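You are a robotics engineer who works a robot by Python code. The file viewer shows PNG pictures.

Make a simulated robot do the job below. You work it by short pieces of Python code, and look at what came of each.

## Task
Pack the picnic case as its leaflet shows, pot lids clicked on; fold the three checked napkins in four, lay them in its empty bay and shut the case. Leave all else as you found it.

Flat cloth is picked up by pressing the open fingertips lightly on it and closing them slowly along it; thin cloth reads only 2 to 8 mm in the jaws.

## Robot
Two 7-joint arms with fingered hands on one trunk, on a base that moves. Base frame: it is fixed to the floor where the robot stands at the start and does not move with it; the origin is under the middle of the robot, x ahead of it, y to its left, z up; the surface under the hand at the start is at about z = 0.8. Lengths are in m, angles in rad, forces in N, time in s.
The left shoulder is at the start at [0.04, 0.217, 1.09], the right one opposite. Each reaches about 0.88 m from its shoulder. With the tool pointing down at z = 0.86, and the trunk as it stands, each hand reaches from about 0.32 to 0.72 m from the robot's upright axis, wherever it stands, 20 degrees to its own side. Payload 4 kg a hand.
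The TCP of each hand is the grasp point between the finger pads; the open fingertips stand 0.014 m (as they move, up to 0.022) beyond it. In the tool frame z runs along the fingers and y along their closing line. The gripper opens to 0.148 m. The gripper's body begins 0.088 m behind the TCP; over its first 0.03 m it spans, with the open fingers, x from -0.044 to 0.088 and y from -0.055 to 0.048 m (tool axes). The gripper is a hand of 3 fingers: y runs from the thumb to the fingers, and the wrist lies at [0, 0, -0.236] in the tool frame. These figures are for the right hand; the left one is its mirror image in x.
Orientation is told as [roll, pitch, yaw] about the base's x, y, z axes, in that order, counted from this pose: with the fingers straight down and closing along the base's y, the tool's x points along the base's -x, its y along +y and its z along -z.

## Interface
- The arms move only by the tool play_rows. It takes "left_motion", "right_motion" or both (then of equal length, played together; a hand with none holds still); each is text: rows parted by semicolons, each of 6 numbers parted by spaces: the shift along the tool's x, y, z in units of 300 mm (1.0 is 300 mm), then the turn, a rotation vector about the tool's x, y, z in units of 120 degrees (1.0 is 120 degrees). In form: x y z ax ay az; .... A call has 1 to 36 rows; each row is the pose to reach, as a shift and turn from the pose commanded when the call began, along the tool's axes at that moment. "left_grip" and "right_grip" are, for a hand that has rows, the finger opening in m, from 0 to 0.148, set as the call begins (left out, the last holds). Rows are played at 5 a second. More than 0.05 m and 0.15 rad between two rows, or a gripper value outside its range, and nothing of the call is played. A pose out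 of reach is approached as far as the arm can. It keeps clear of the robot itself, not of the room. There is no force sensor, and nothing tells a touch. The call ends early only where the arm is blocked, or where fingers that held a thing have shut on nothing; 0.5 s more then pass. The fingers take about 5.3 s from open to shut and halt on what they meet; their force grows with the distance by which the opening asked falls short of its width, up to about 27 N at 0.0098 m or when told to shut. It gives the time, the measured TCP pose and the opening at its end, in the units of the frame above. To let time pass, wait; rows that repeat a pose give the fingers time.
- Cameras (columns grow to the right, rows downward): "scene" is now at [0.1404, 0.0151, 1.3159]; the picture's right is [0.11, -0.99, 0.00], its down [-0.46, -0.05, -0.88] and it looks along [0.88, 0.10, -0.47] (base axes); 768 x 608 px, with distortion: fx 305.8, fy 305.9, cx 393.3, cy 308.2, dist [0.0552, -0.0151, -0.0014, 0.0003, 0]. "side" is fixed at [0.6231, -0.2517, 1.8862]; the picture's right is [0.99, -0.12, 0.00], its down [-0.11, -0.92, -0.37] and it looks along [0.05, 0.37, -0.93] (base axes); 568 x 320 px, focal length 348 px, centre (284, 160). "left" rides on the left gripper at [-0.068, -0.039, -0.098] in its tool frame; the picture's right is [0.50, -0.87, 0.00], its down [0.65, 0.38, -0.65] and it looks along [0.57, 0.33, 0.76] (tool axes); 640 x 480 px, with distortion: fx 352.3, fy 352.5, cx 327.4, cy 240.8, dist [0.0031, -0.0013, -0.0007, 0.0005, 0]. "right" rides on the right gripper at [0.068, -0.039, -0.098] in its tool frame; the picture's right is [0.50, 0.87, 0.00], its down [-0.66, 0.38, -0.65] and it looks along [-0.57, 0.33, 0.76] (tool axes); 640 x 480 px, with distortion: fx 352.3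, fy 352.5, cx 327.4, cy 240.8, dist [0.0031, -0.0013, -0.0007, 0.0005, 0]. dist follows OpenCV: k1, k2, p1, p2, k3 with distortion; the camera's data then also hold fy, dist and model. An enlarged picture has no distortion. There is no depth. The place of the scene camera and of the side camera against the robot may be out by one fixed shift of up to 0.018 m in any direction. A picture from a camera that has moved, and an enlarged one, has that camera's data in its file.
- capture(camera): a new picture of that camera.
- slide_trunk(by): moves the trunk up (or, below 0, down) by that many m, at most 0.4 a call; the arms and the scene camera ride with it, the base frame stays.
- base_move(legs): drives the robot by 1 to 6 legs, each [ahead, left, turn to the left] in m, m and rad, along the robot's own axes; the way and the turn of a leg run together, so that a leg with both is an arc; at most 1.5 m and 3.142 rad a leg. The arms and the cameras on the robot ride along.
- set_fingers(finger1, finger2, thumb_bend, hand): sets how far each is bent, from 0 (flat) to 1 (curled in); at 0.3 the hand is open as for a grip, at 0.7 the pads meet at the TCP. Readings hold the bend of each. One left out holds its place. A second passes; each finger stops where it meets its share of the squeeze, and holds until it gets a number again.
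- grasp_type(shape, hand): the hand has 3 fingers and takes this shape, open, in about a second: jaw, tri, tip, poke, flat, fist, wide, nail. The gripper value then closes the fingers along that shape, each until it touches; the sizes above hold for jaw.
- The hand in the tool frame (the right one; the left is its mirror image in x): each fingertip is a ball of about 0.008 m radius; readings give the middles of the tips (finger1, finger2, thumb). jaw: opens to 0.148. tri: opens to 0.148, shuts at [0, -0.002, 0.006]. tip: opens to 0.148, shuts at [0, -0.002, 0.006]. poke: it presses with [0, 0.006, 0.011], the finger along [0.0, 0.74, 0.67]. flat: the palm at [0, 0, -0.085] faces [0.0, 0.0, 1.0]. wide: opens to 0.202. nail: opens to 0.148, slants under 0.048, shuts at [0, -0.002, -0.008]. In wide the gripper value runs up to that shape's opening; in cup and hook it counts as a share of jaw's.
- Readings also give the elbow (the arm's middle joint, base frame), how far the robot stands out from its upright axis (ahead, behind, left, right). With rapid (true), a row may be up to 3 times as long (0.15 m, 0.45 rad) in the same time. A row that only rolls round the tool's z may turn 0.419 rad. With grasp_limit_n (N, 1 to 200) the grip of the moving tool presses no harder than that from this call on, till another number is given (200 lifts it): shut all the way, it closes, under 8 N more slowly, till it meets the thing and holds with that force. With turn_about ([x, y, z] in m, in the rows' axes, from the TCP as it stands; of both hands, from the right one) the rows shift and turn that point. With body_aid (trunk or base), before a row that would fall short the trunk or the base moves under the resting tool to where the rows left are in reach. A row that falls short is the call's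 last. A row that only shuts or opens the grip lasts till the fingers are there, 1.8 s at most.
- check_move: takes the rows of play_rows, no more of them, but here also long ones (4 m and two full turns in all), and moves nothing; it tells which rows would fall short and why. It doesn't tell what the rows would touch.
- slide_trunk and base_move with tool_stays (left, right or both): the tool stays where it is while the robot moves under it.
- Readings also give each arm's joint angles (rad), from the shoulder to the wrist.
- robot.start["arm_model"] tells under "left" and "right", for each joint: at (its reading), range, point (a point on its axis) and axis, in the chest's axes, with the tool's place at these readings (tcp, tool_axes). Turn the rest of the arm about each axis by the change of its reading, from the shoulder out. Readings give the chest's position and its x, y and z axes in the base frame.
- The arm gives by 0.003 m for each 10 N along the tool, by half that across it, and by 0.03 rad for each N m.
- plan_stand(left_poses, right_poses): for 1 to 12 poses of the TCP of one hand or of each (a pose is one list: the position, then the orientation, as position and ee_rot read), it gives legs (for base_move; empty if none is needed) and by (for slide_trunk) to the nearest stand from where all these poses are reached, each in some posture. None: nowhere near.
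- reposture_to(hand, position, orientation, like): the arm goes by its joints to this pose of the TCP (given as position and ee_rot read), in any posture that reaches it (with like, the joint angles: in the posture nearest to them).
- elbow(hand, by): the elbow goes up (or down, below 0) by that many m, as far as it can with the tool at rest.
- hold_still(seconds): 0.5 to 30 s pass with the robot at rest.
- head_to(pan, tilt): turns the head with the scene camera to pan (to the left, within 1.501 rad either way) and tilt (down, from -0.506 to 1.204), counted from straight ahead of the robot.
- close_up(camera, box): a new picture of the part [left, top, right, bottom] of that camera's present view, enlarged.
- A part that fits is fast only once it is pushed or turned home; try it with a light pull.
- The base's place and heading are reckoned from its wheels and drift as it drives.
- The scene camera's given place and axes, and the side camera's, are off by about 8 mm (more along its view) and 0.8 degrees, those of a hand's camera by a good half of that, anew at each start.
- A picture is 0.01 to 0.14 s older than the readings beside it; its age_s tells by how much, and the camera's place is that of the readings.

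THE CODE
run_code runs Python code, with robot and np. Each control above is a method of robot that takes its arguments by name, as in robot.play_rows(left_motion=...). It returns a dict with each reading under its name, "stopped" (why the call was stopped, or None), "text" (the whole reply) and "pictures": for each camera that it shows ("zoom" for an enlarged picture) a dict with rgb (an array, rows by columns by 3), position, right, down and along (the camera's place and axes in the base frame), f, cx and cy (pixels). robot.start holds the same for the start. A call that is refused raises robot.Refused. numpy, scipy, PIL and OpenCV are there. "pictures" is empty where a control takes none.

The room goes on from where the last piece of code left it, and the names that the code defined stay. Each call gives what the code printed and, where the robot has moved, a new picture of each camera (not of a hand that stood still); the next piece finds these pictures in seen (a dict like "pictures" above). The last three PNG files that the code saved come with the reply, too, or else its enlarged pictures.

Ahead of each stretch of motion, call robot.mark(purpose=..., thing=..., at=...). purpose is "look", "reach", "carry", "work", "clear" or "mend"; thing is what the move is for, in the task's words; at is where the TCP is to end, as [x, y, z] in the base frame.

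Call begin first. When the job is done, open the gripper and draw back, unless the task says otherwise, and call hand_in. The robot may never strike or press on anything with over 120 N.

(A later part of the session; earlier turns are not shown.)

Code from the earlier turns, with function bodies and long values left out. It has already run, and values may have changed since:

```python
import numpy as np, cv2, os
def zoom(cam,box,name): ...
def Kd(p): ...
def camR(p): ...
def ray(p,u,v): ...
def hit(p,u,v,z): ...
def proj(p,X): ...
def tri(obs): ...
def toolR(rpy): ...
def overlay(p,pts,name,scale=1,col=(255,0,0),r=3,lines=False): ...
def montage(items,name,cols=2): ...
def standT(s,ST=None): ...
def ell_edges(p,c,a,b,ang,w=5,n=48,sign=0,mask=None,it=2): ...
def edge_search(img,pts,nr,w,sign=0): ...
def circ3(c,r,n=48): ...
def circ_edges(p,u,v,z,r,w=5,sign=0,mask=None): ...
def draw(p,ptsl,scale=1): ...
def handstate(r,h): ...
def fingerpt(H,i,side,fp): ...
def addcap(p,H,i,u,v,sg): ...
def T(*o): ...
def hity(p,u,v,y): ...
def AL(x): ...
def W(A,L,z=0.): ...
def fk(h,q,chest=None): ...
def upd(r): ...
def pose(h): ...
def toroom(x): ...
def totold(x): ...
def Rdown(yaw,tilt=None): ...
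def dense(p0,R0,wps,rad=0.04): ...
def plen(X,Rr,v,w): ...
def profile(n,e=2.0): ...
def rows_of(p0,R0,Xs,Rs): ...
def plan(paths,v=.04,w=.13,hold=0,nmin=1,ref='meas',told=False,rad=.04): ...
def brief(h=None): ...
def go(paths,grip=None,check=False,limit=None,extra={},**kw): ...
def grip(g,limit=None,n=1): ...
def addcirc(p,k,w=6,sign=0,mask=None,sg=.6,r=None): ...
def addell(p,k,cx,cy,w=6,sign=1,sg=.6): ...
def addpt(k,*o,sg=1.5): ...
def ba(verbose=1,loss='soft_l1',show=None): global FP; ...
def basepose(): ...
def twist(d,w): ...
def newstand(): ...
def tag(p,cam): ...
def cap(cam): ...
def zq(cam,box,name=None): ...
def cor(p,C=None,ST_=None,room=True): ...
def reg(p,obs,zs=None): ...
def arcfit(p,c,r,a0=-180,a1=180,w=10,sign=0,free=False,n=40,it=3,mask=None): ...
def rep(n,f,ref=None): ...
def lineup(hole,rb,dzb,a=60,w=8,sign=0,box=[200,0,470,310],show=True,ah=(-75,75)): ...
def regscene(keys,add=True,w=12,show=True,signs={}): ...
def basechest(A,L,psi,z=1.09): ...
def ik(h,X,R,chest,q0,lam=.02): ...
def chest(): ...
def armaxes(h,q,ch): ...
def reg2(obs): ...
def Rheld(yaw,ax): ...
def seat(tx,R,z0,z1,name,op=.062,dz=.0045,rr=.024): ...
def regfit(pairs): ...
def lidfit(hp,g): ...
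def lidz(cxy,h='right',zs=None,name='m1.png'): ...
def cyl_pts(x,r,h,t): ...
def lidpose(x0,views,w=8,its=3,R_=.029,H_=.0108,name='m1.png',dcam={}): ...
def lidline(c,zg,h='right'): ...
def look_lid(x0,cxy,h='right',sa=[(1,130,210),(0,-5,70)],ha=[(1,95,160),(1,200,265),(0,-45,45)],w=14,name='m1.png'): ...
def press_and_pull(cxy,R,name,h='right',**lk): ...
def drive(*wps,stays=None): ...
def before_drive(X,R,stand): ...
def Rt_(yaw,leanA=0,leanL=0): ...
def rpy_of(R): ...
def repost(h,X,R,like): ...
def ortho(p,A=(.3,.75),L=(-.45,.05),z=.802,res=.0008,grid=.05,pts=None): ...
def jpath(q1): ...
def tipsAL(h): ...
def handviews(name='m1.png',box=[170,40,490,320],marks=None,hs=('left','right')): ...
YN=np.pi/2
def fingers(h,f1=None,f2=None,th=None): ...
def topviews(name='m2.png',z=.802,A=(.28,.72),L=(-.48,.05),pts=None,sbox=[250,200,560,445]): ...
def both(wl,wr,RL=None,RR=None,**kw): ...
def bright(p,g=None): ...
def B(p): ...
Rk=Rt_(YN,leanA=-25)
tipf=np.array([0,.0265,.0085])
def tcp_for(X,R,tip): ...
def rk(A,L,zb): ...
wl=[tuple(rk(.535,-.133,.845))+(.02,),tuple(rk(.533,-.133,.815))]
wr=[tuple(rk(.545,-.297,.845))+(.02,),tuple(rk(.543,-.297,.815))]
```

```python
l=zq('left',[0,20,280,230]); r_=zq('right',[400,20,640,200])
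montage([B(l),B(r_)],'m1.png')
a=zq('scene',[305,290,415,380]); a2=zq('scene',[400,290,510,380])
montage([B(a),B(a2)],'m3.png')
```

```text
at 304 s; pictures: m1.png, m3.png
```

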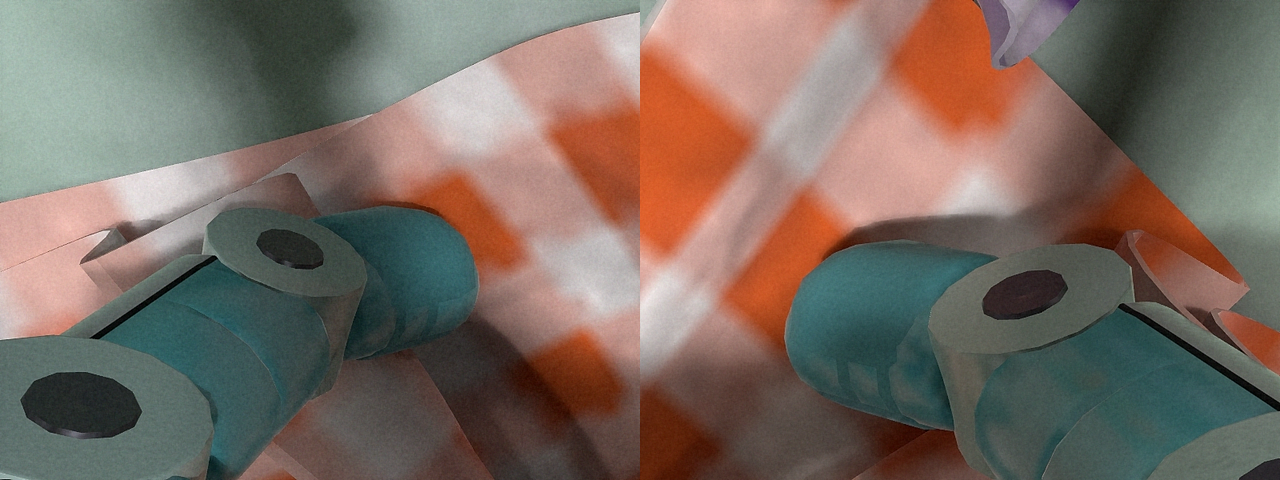

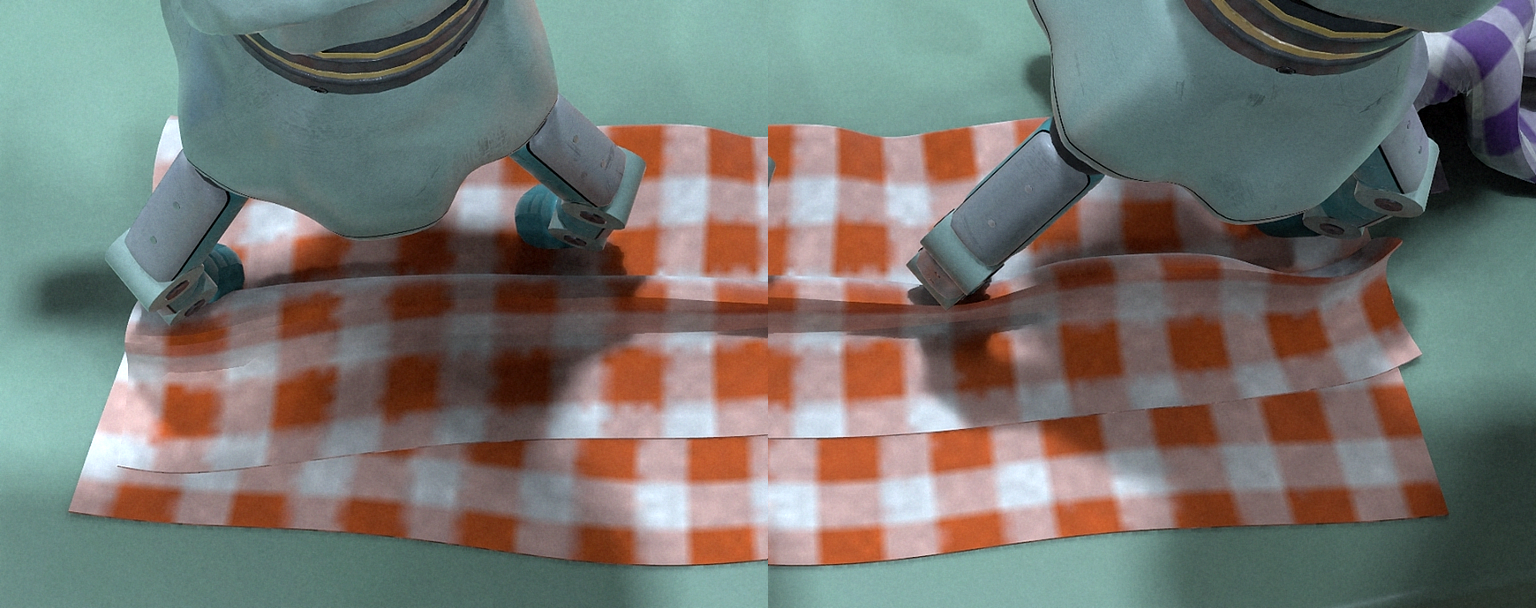

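```python
Y2=YN-.2
Rs=Rt_(Y2,leanA=.5)
robot.mark(purpose='mend',thing='orange checked napkin',at=[float(x) for x in W(.42,-.22,.815)])
Rm=Rt_(YN-.1,leanA=-12)
go({'left':[(W(.497,-.133,.845),Rk,.01),(W(.47,-.134,.86),Rm,.02),(W(.432,-.135,.845),Rs)],
    'right':[(W(.462,-.299,.85),Rk,.01),(W(.44,-.302,.86),Rm,.02),(W(.408,-.305,.845),Rs)]},grip={'left':.012,'right':.012},limit=12,v=.012,w=.06)
fingers('left',th=.54);fingers('right',th=.54)
print(tipsAL('left'),tipsAL('right'))
topviews();handviews(marks=True,box=[120,0,520,330])
```

```text
left t 306.8 room [ 0.4446 -0.0847  0.8447] AL [ 0.4321 -0.1347  0.8447] rot [0.009, -0.002, 1.464] grip 0.0115 q [1.59, 0.19, -1.623, 1.838, -2.143, 1.84, 0.883] elbow [0.413, 0.188, 1.097] chest z 1.0909
right t 306.8 room [ 0.44   -0.2563  0.8454] AL [ 0.4079 -0.3046  0.8454] rot [0.005, 0.0, 1.475] grip 0.0112 q [1.511, 0.81, -1.522, 2.203, -2.238, 1.953, 0.927] elbow [0.376, -0.534, 1.077] chest z 1.0909
left t 308.1 bend [0.67, 0.67, 0.54] tips [[-0.0123, 0.0063, 0.0059], [0.0117, 0.007, 0.0062], [-0.0001, -0.0373, 0.006]] w 0.0308 z 0.8448
right t 309.4 bend [0.67, 0.67, 0.54] tips [[0.0117, 0.0069, 0.0065], [-0.0122, 0.0065, 0.0051], [0.0, -0.0373, 0.0065]] w 0.0307 z 0.8453
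[[ 0.4284 -0.1212  0.8389]
 [ 0.4228 -0.1446  0.8386]
 [ 0.4686 -0.1421  0.8384]] [[ 0.3988 -0.3149  0.8388]
 [ 0.4038 -0.2915  0.8402]
 [ 0.4444 -0.3119  0.8386]]
at 309 s; pictures: scene, right, left, side, m2.png, m1.png
```

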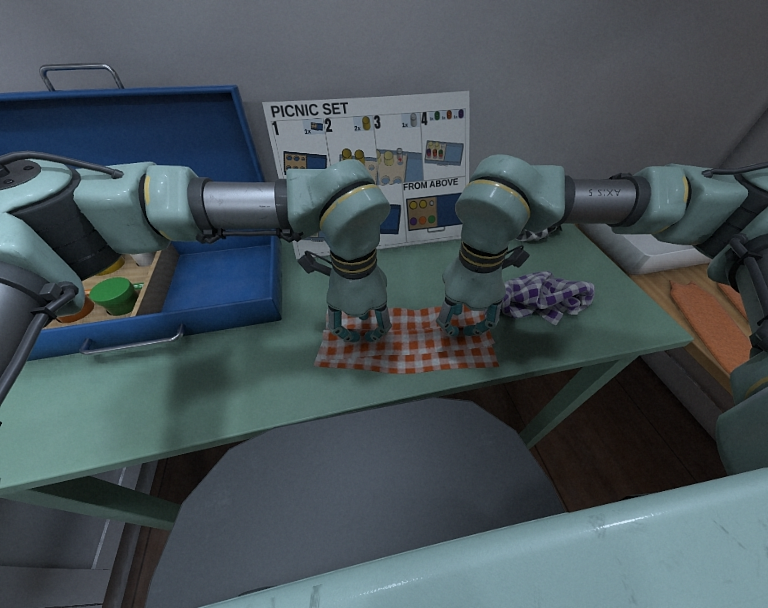

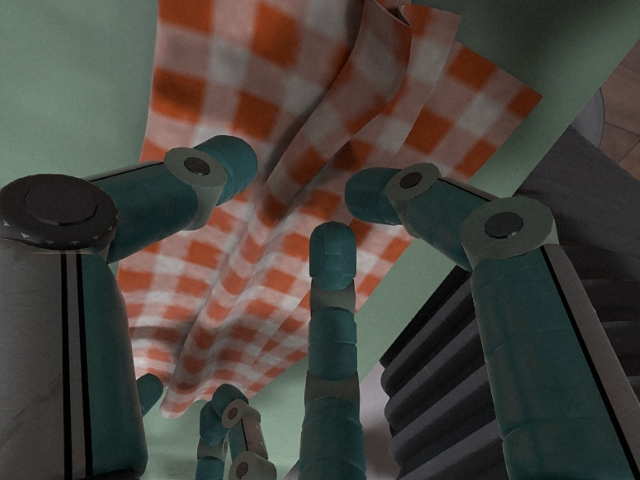

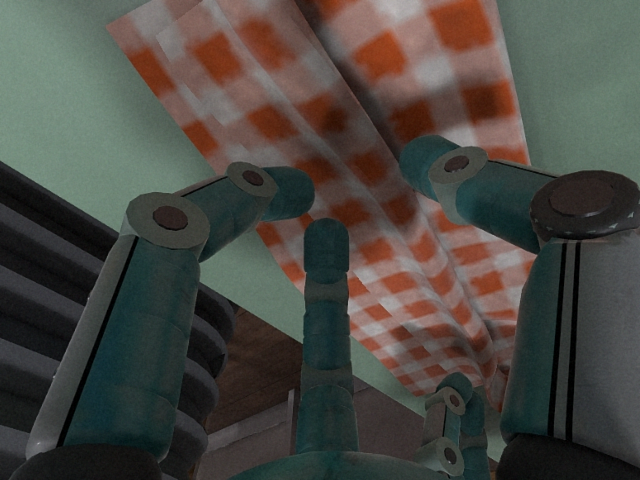

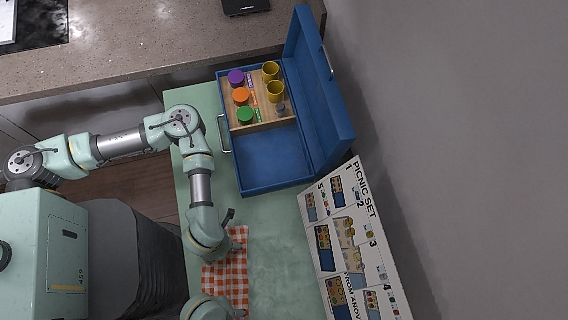

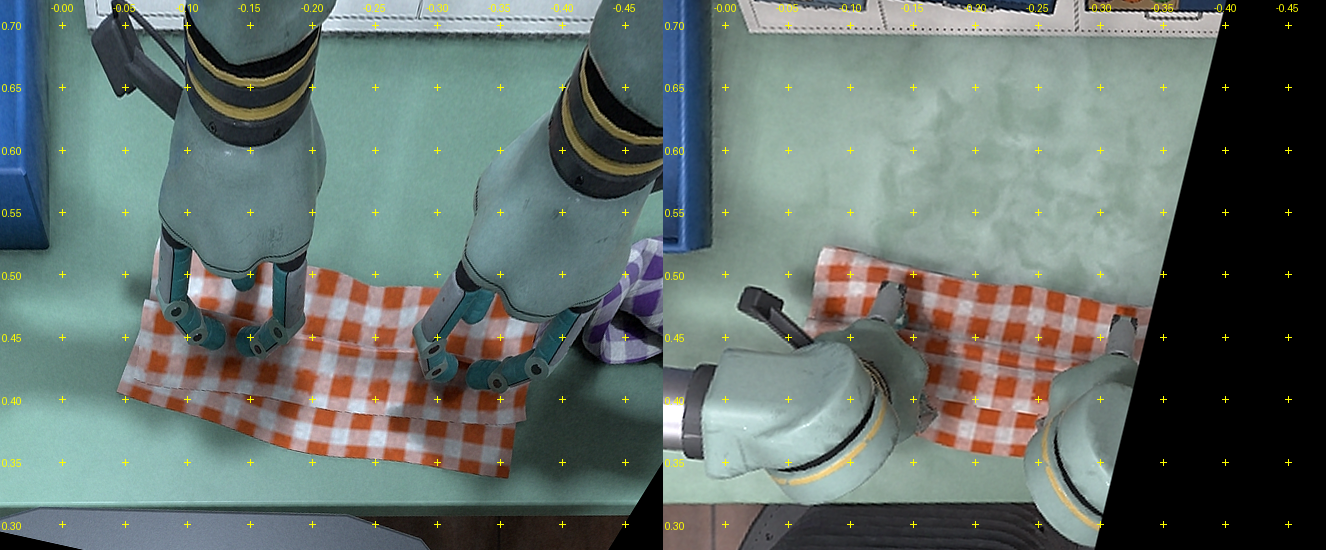

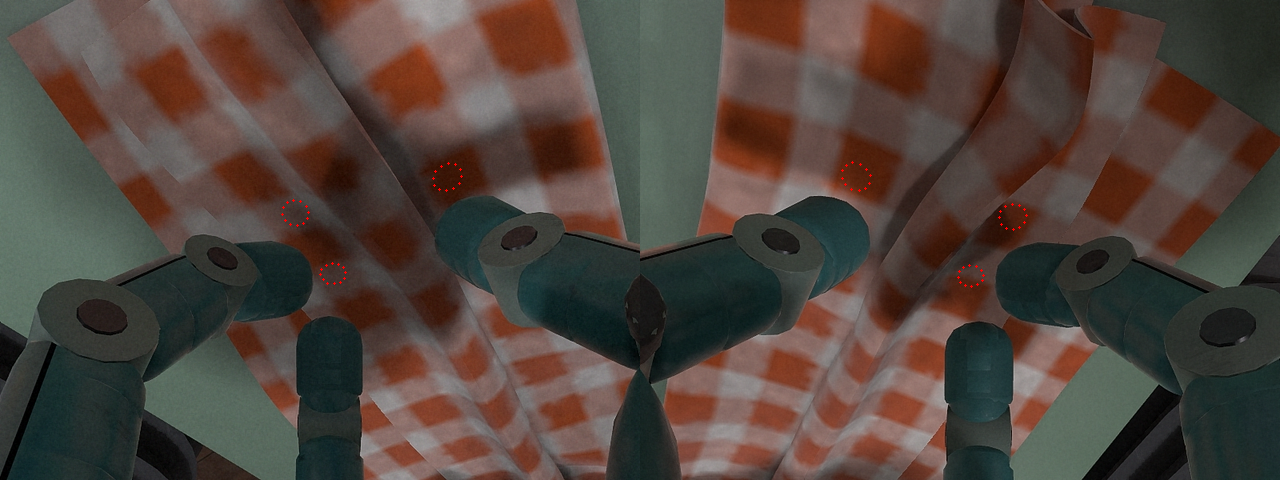

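```python
Rs=Rt_(Y2,leanA=1.5)
go({'left':[(W(.426,-.134,.8145),Rs)],'right':[(W(.402,-.304,.8145),Rs)]},v=.01)
print(tipsAL('left'),tipsAL('right'))
fingers('right',th=.32);fingers('left',th=.32)
print(tipsAL('left'),tipsAL('right'))
topviews()
```

```text
left t 310.9 room [ 0.4392 -0.0848  0.8159] AL [ 0.4267 -0.1343  0.8159] rot [0.018, 0.005, 1.471] grip 0.0309 q [1.525, 0.194, -1.635, 1.843, -2.192, 1.822, 0.902] elbow [0.412, 0.189, 1.072] chest z 1.0902
right t 310.9 room [ 0.4342 -0.2562  0.8162] AL [ 0.4022 -0.304   0.8162] rot [0.021, 0.007, 1.466] grip 0.0311 q [1.449, 0.806, -1.548, 2.199, -2.279, 1.918, 0.953] elbow [0.375, -0.533, 1.058] chest z 1.0902
[[ 0.4228 -0.121   0.8101]
 [ 0.4174 -0.1444  0.8099]
 [ 0.4643 -0.1419  0.8085]] [[ 0.3929 -0.3141  0.8099]
 [ 0.3976 -0.292   0.8098]
 [ 0.4389 -0.3114  0.8093]]
right t 312.2 bend [0.67, 0.67, 0.44] tips [[0.0117, 0.0069, 0.0065], [-0.0108, 0.0068, 0.0065], [-0.0003, -0.0577, 0.0058]] w 0.0504 z 0.8162
left t 313.9 bend [0.67, 0.67, 0.44] tips [[-0.0123, 0.0063, 0.0059], [0.0117, 0.007, 0.0062], [-0.0006, -0.0602, 0.0065]] w 0.0528 z 0.8162
[[ 0.4222 -0.1211  0.8103]
 [ 0.4169 -0.1445  0.8102]
 [ 0.4851 -0.1455  0.8087]] [[ 0.3924 -0.314   0.81  ]
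 [ 0.397  -0.292   0.8098]
 [ 0.4621 -0.3158  0.8093]]
at 314 s; pictures: scene, right, left, side, m2.png
```

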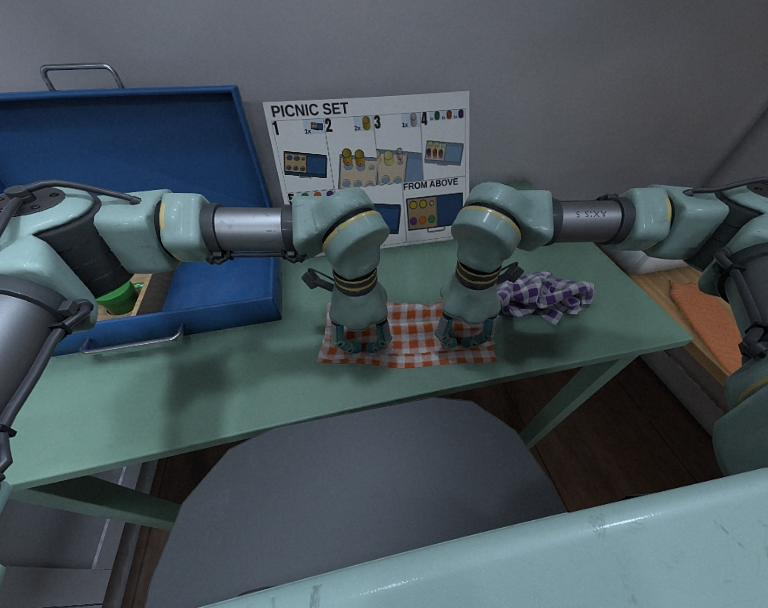

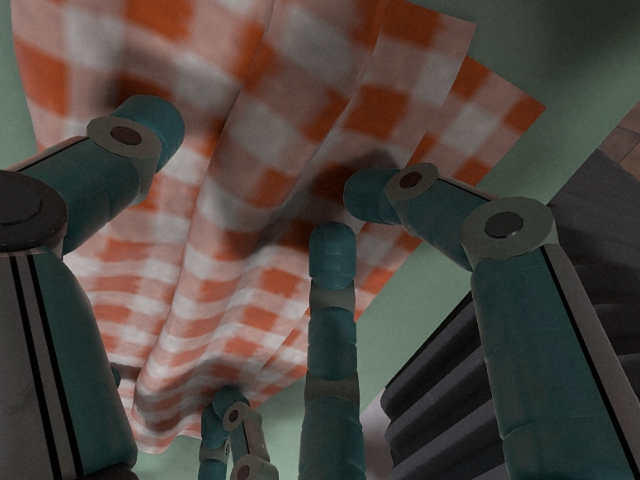

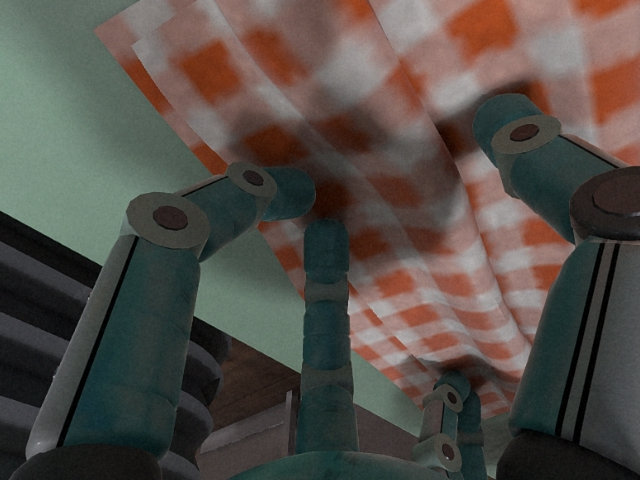

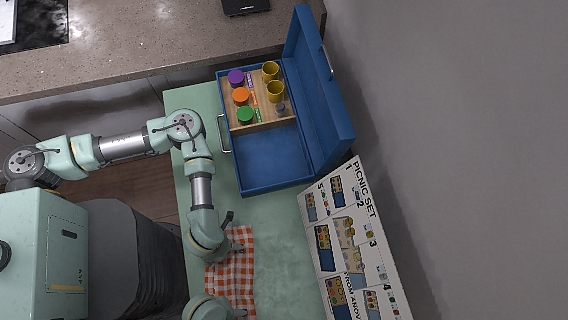

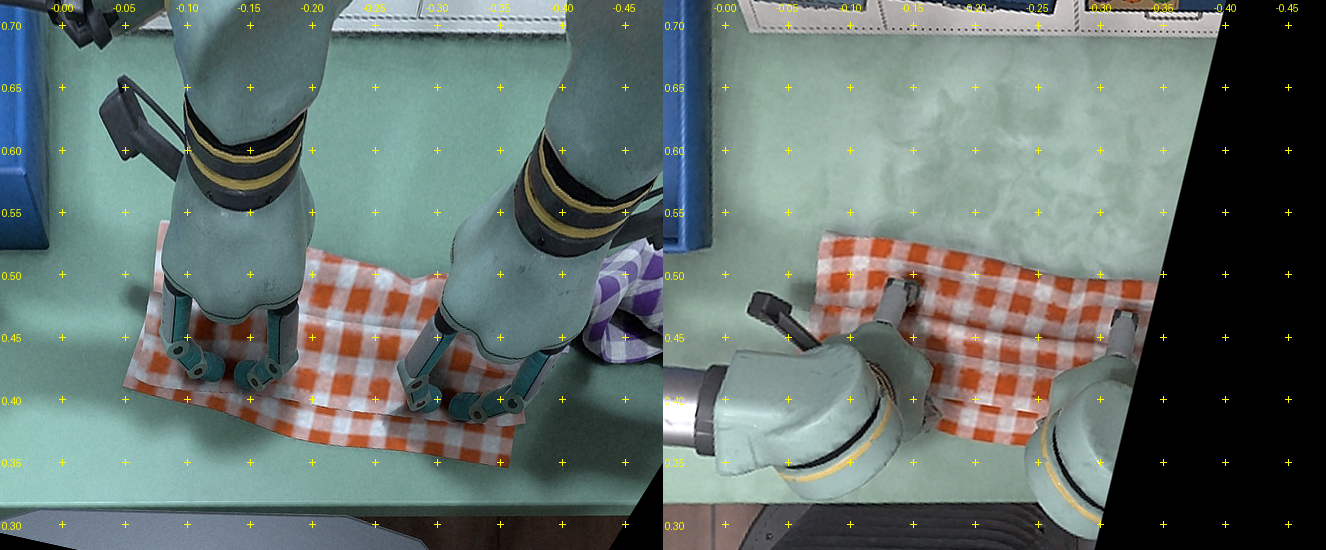

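```python
r=fingers('right',th=.28);print(r['text'][:600]);fingers('left',th=.28)
print(tipsAL('left'),tipsAL('right'))
topviews()
```

```text
right t 315.8 bend [0.67, 0.67, 0.36] tips [[0.0117, 0.0069, 0.0065], [-0.0108, 0.0068, 0.0065], [0.0, -0.0727, 0.0084]] w 0.0652 z 0.8168
t: 315.8
left_position: [0.44, -0.0903, 0.8158]
left_ee_rot: [0.016, 0.007, 1.473]
left_grip_width: 0.0706
left_shape: fingers
left_bend: [0.67, 0.67, 0.35]
left_fingertips: [[-0.0111, 0.0066, 0.0062], [0.0117, 0.007, 0.0062], [-0.0006, -0.0778, 0.0061]]
left_joint angles: [1.524, 0.195, -1.635, 1.845, -2.196, 1.82, 0.906]
left_elbow: [0.412, 0.189, 1.072]
right_position: [0.4327, -0.2618, 0.8168]
right_ee_rot: [0.009, 0.007, 1.468]
right_grip_width: 0.0652
right_shape: fingers
right_bend: [0.67, 0.67, 0.36]
right_fingertips: [[0.0117, 0.0069, 0.0065], [-0.0108, 0.0068, 0.0065], [0.0, -0.0727,
left t 317.5 bend [0.67, 0.67, 0.31] tips [[-0.0111, 0.0066, 0.0062], [0.0117, 0.007, 0.0062], [-0.0004, -0.0898, 0.0035]] w 0.083 z 0.8157
[[ 0.4218 -0.1219  0.8096]
 [ 0.4169 -0.1442  0.8097]
 [ 0.5143 -0.1512  0.8103]] [[ 0.3932 -0.315   0.81  ]
 [ 0.3972 -0.2922  0.8094]
 [ 0.4885 -0.3229  0.8102]]
at 318 s; pictures: scene, right, left, side, m2.png
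```

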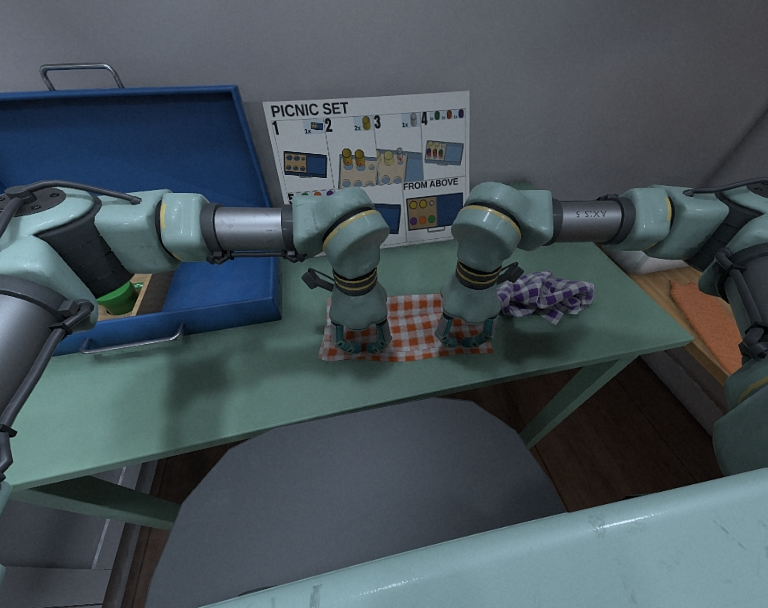

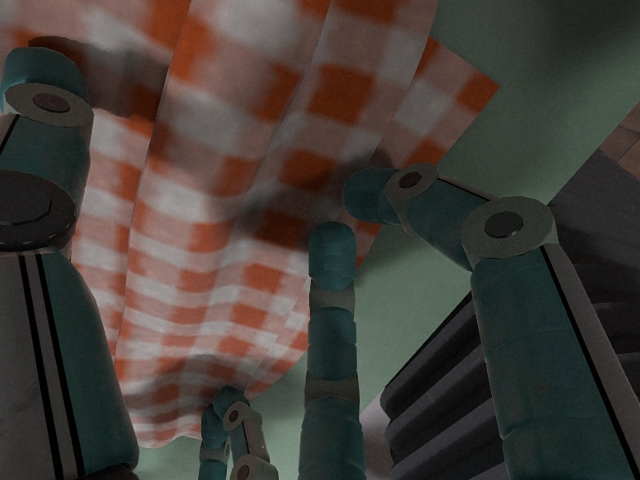

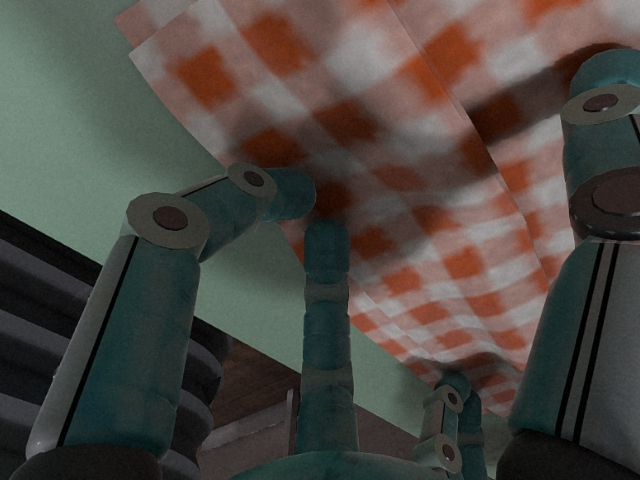

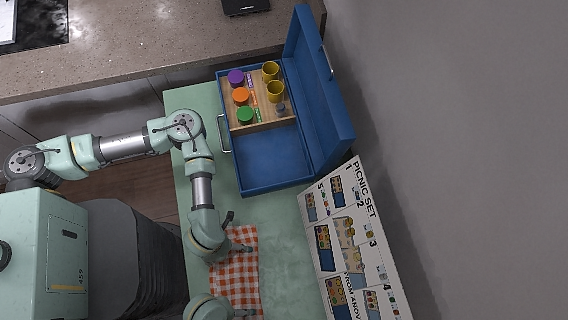

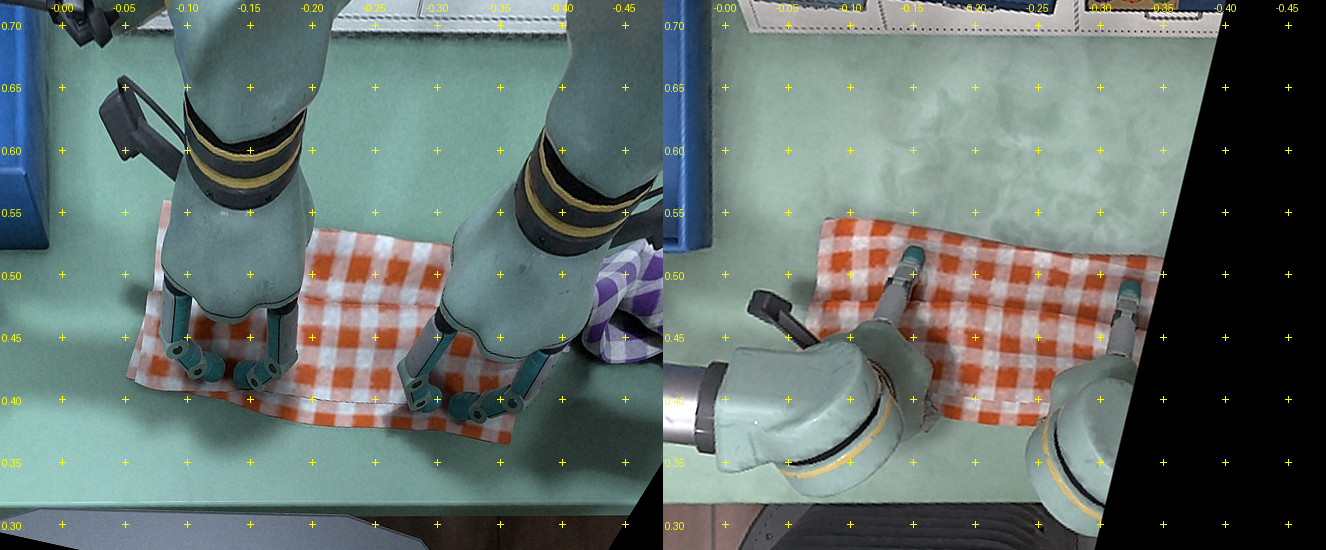

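```python
robot.mark(purpose='reach',thing='orange checked napkin',at=[float(x) for x in W(.462,-.19,.86)])
Rp=Rt_(-.15)
paths={'left':[(W(.428,-.134,.85),Rs,.015),(W(.445,-.16,.885),Rt_(.6),.02),(W(.466,-.195,.875),Rp)],
       'right':[(W(.403,-.305,.85),Rs,.015),(W(.40,-.38,.95),Rt_(Y2),.04),(W(.40,-.46,.99),Rt_(YN))]}
go(paths,check=True)
go(paths,v=.03,w=.12)
fingers('left',th=.43)
topviews()
```

```text
15 rows: every row is in reach
left fingertips at the last pose, as now bent (base frame): [[0.497, -0.141, 0.867], [0.474, -0.139, 0.868], [0.481, -0.237, 0.87]]
right fingertips at the last pose, as now bent (base frame): [[0.442, -0.43, 0.983], [0.438, -0.407, 0.983], [0.535, -0.409, 0.985]]
left t 321.2 room [ 0.4855 -0.1409  0.873 ] AL [ 0.4663 -0.1952  0.873 ] rot [0.009, 0.002, -0.052] grip 0.0832 q [1.758, 0.007, -1.752, 1.546, -1.892, 1.684, -0.703] elbow [0.414, 0.121, 1.153] chest z 1.0902
right t 321.2 room [ 0.4499 -0.4116  0.988 ] AL [ 0.4002 -0.4601  0.988 ] rot [0.009, 0.002, 1.663] grip 0.0825 q [1.963, 1.161, -1.599, 2.033, -2.094, 2.265, 0.068] elbow [0.269, -0.622, 1.156] chest z 1.0902
left t 322.7 bend [0.67, 0.67, 0.43] tips [[-0.0117, 0.0063, 0.0061], [0.0117, 0.007, 0.0062], [0.0, -0.0648, 0.0071]] w 0.0581 z 0.8729
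at 323 s; pictures: scene, right, left, side, m2.png
```

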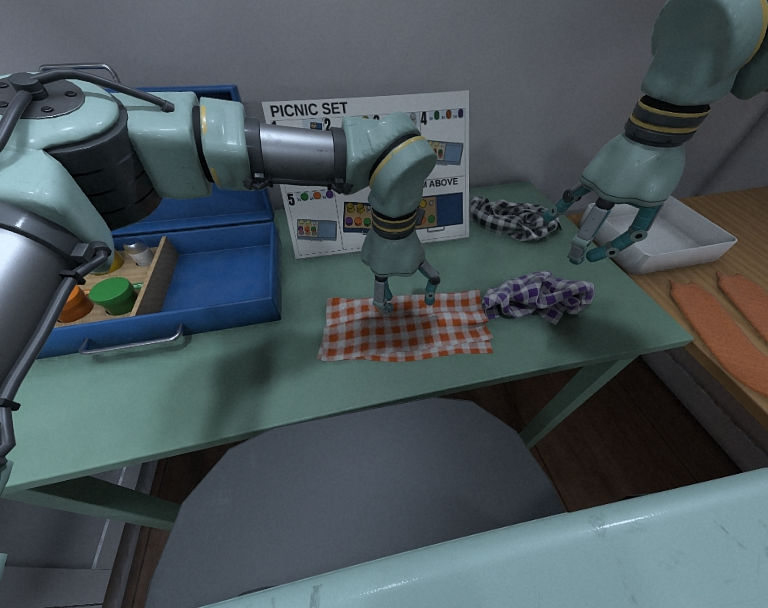

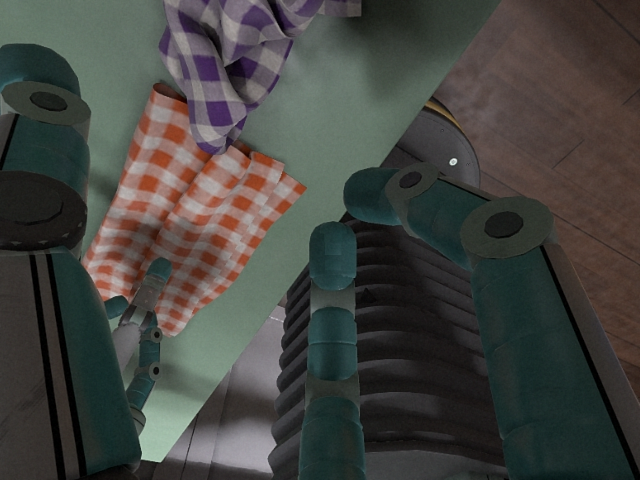

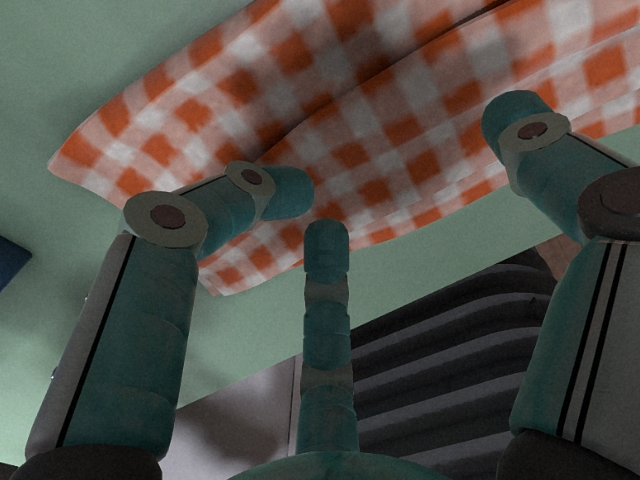

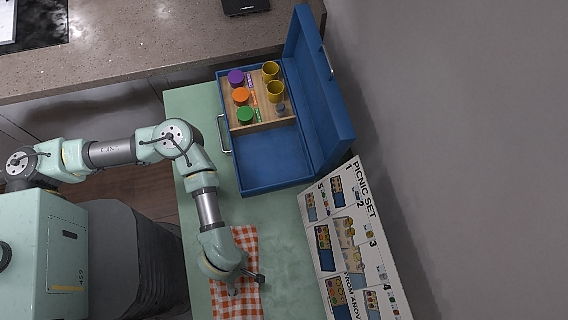

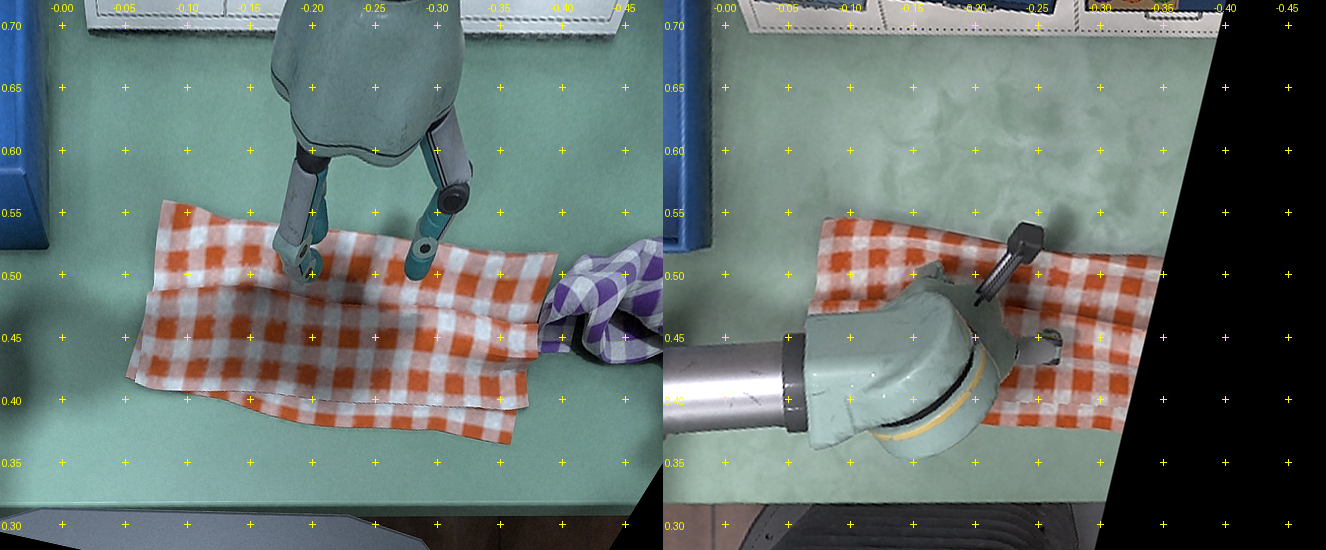

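```python
robot.mark(purpose='work',thing='orange checked napkin',at=[float(x) for x in W(.46,-.193,.8125)])
Rp=Rt_(-.14,leanL=.7)
go({'left':[(W(.460,-.193,.83),Rp,.005),(W(.460,-.193,.8125),Rp)]},v=.015)
print(tipsAL('left'))
fingers('left',th=.58);fingers('left',th=.74)
topviews()
```

```text
left t 324.5 room [ 0.4785 -0.1395  0.8153] AL [ 0.4595 -0.193   0.8153] rot [-0.018, -0.005, -0.044] grip 0.051 q [1.634, 0.026, -1.778, 1.592, -1.995, 1.602, -0.613] elbow [0.419, 0.128, 1.109] chest z 1.0915
[[ 0.4724 -0.1874  0.8102]
 [ 0.4496 -0.1857  0.8103]
 [ 0.4508 -0.2503  0.8102]]
left t 325.6 bend [0.67, 0.68, 0.57] tips [[-0.0119, 0.0075, 0.005], [0.0109, 0.006, 0.0048], [0.0002, -0.0328, 0.0064]] w 0.0262 z 0.8152
left t 327.2 bend [0.67, 0.67, 0.68] tips [[-0.0119, 0.0073, 0.0053], [0.0111, 0.0072, 0.0048], [-0.0001, -0.0136, 0.0058]] w 0.0085 z 0.8157
at 327 s; pictures: scene, left, side, m2.png
```

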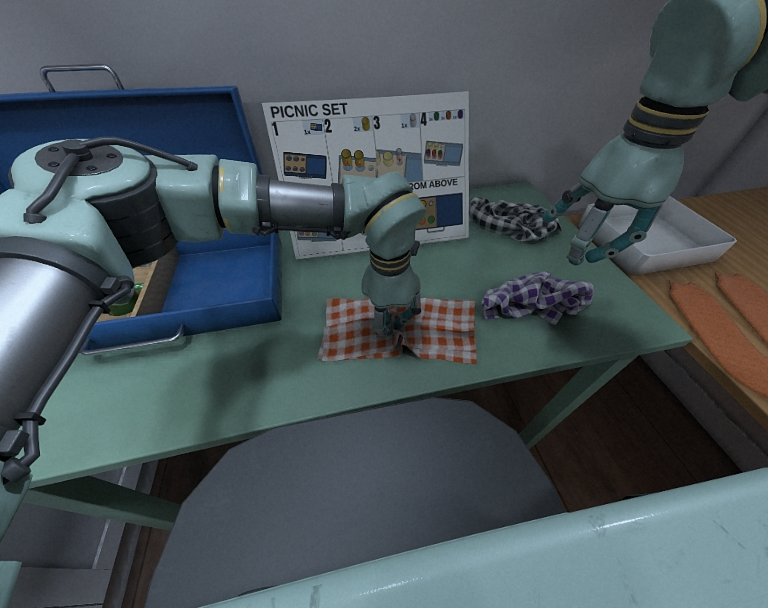

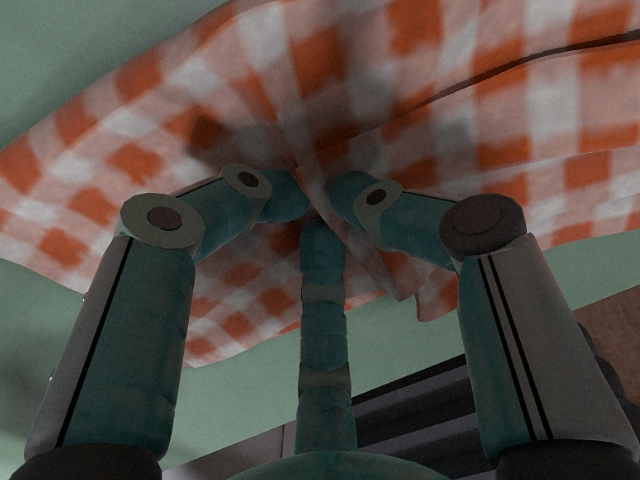

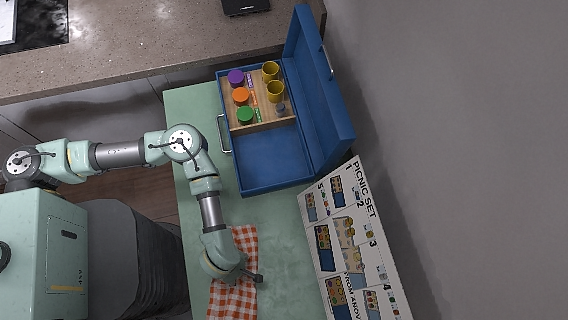

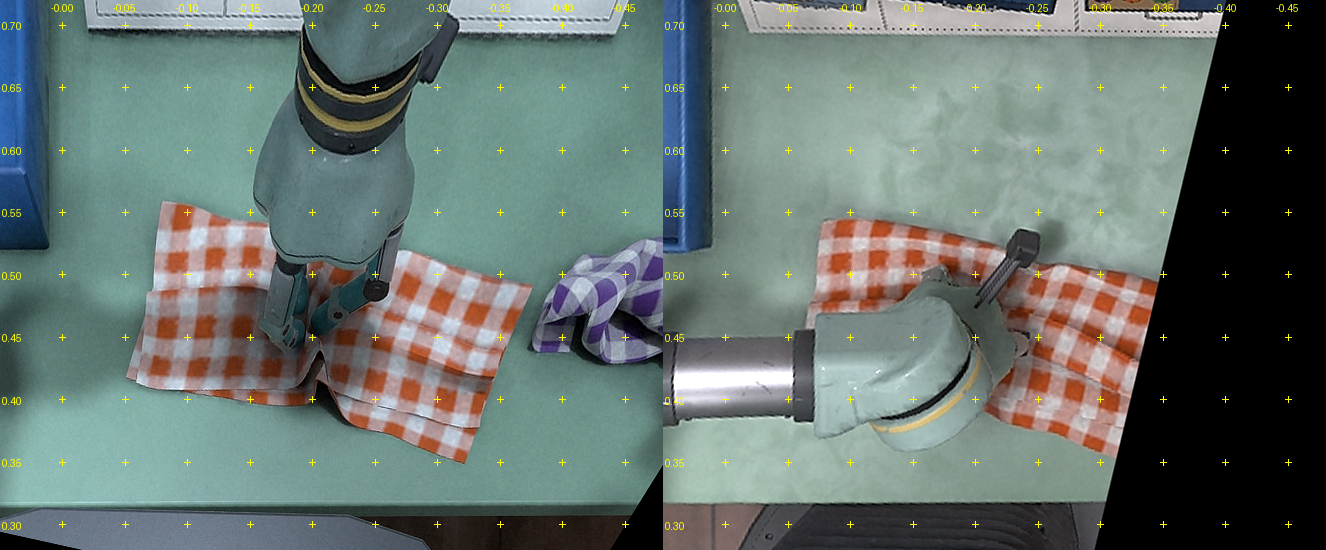

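```python
robot.mark(purpose='carry',thing='orange checked napkin',at=[float(x) for x in W(.47,-.17,1.0)])
go({'left':[(W(.460,-.193,.90),Rp,.03),(W(.47,-.175,1.01),Rt_(-.1))]},v=.02)
a=zq('scene',[290,180,500,380]);b=zq('side',[170,190,300,320])
montage([B(a),B(b)],'m1.png')
```

```text
left t 330.6 room [ 0.4879 -0.1215  1.0075] AL [ 0.4709 -0.1762  1.0075] rot [0.007, 0.007, -0.005] grip 0.0041 q [1.995, 0.052, -1.669, 1.468, -1.744, 1.883, -0.866] elbow [0.388, 0.135, 1.24] chest z 1.0914
at 332 s; pictures: scene, left, side, m1.png
```

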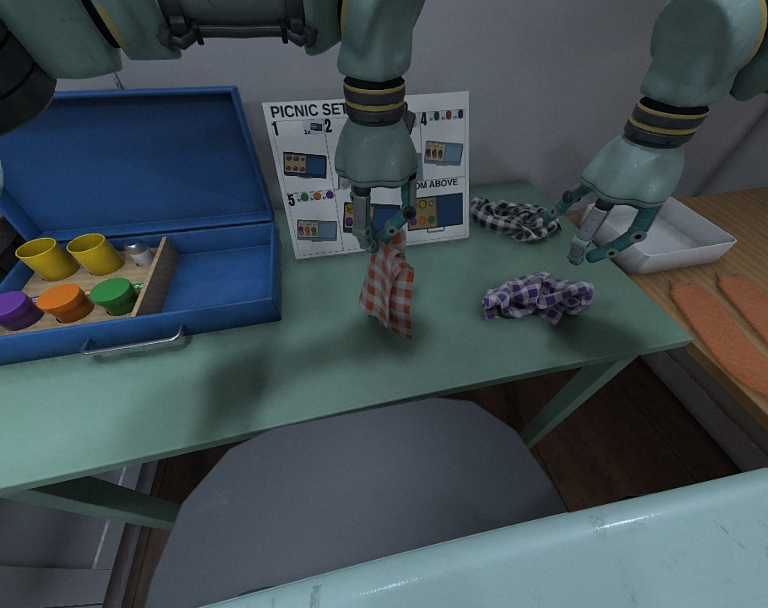

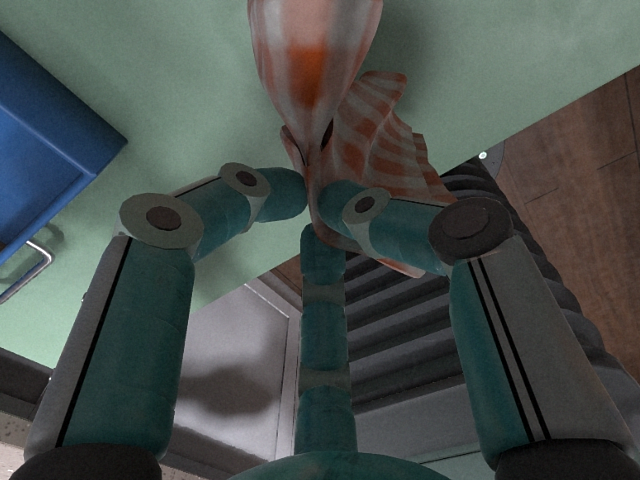

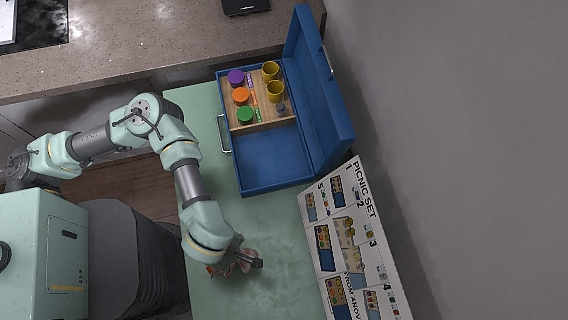

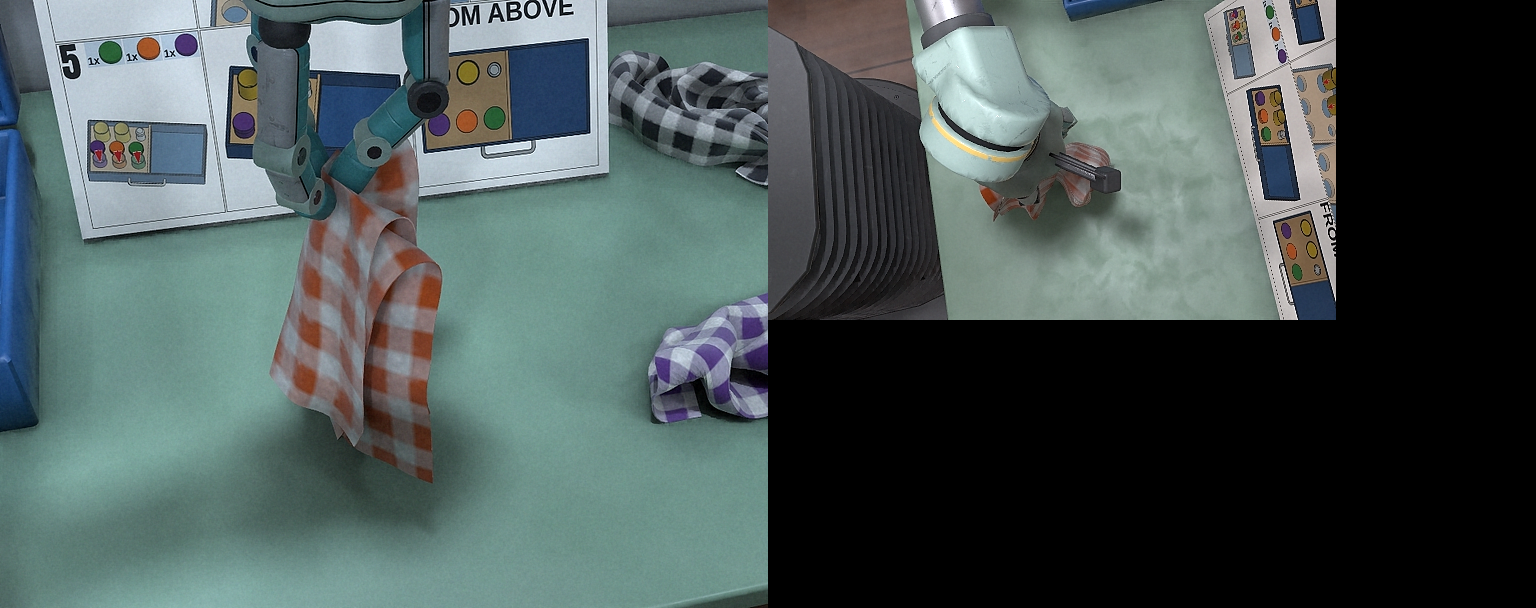

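```python
robot.mark(purpose='carry',thing='orange checked napkin',at=[float(x) for x in W(.675,.124,1.01)])
RB=Rt_(YN,leanA=-20)
paths={'left':[(W(.53,-.07,1.065),Rt_(.6,leanA=-6),.04),(W(.64,.10,1.065),Rt_(1.4,leanA=-16),.04),(W(.672,.124,1.01),RB)]}
go(paths,check=True)
go(paths,v=.028,w=.11)
a=zq('scene',[120,130,330,330]);b=zq('side',[200,90,350,220])
montage([B(a),B(b)],'m1.png')
```

```text
16 rows: every row is in reach
left fingertips at the last pose, as now bent (base frame): [[0.651, 0.203, 1.001], [0.653, 0.179, 1.001], [0.664, 0.193, 1.008]]
left t 336.9 room [0.6523 0.2004 1.01  ] AL [0.6709 0.1249 1.01  ] rot [-0.349, -0.004, 1.674] grip 0.0039 q [1.913, 0.611, -1.71, 1.347, -2.086, 1.724, 0.234] elbow [0.337, 0.328, 1.194] chest z 1.0912
at 337 s; pictures: scene, left, side, m1.png
```

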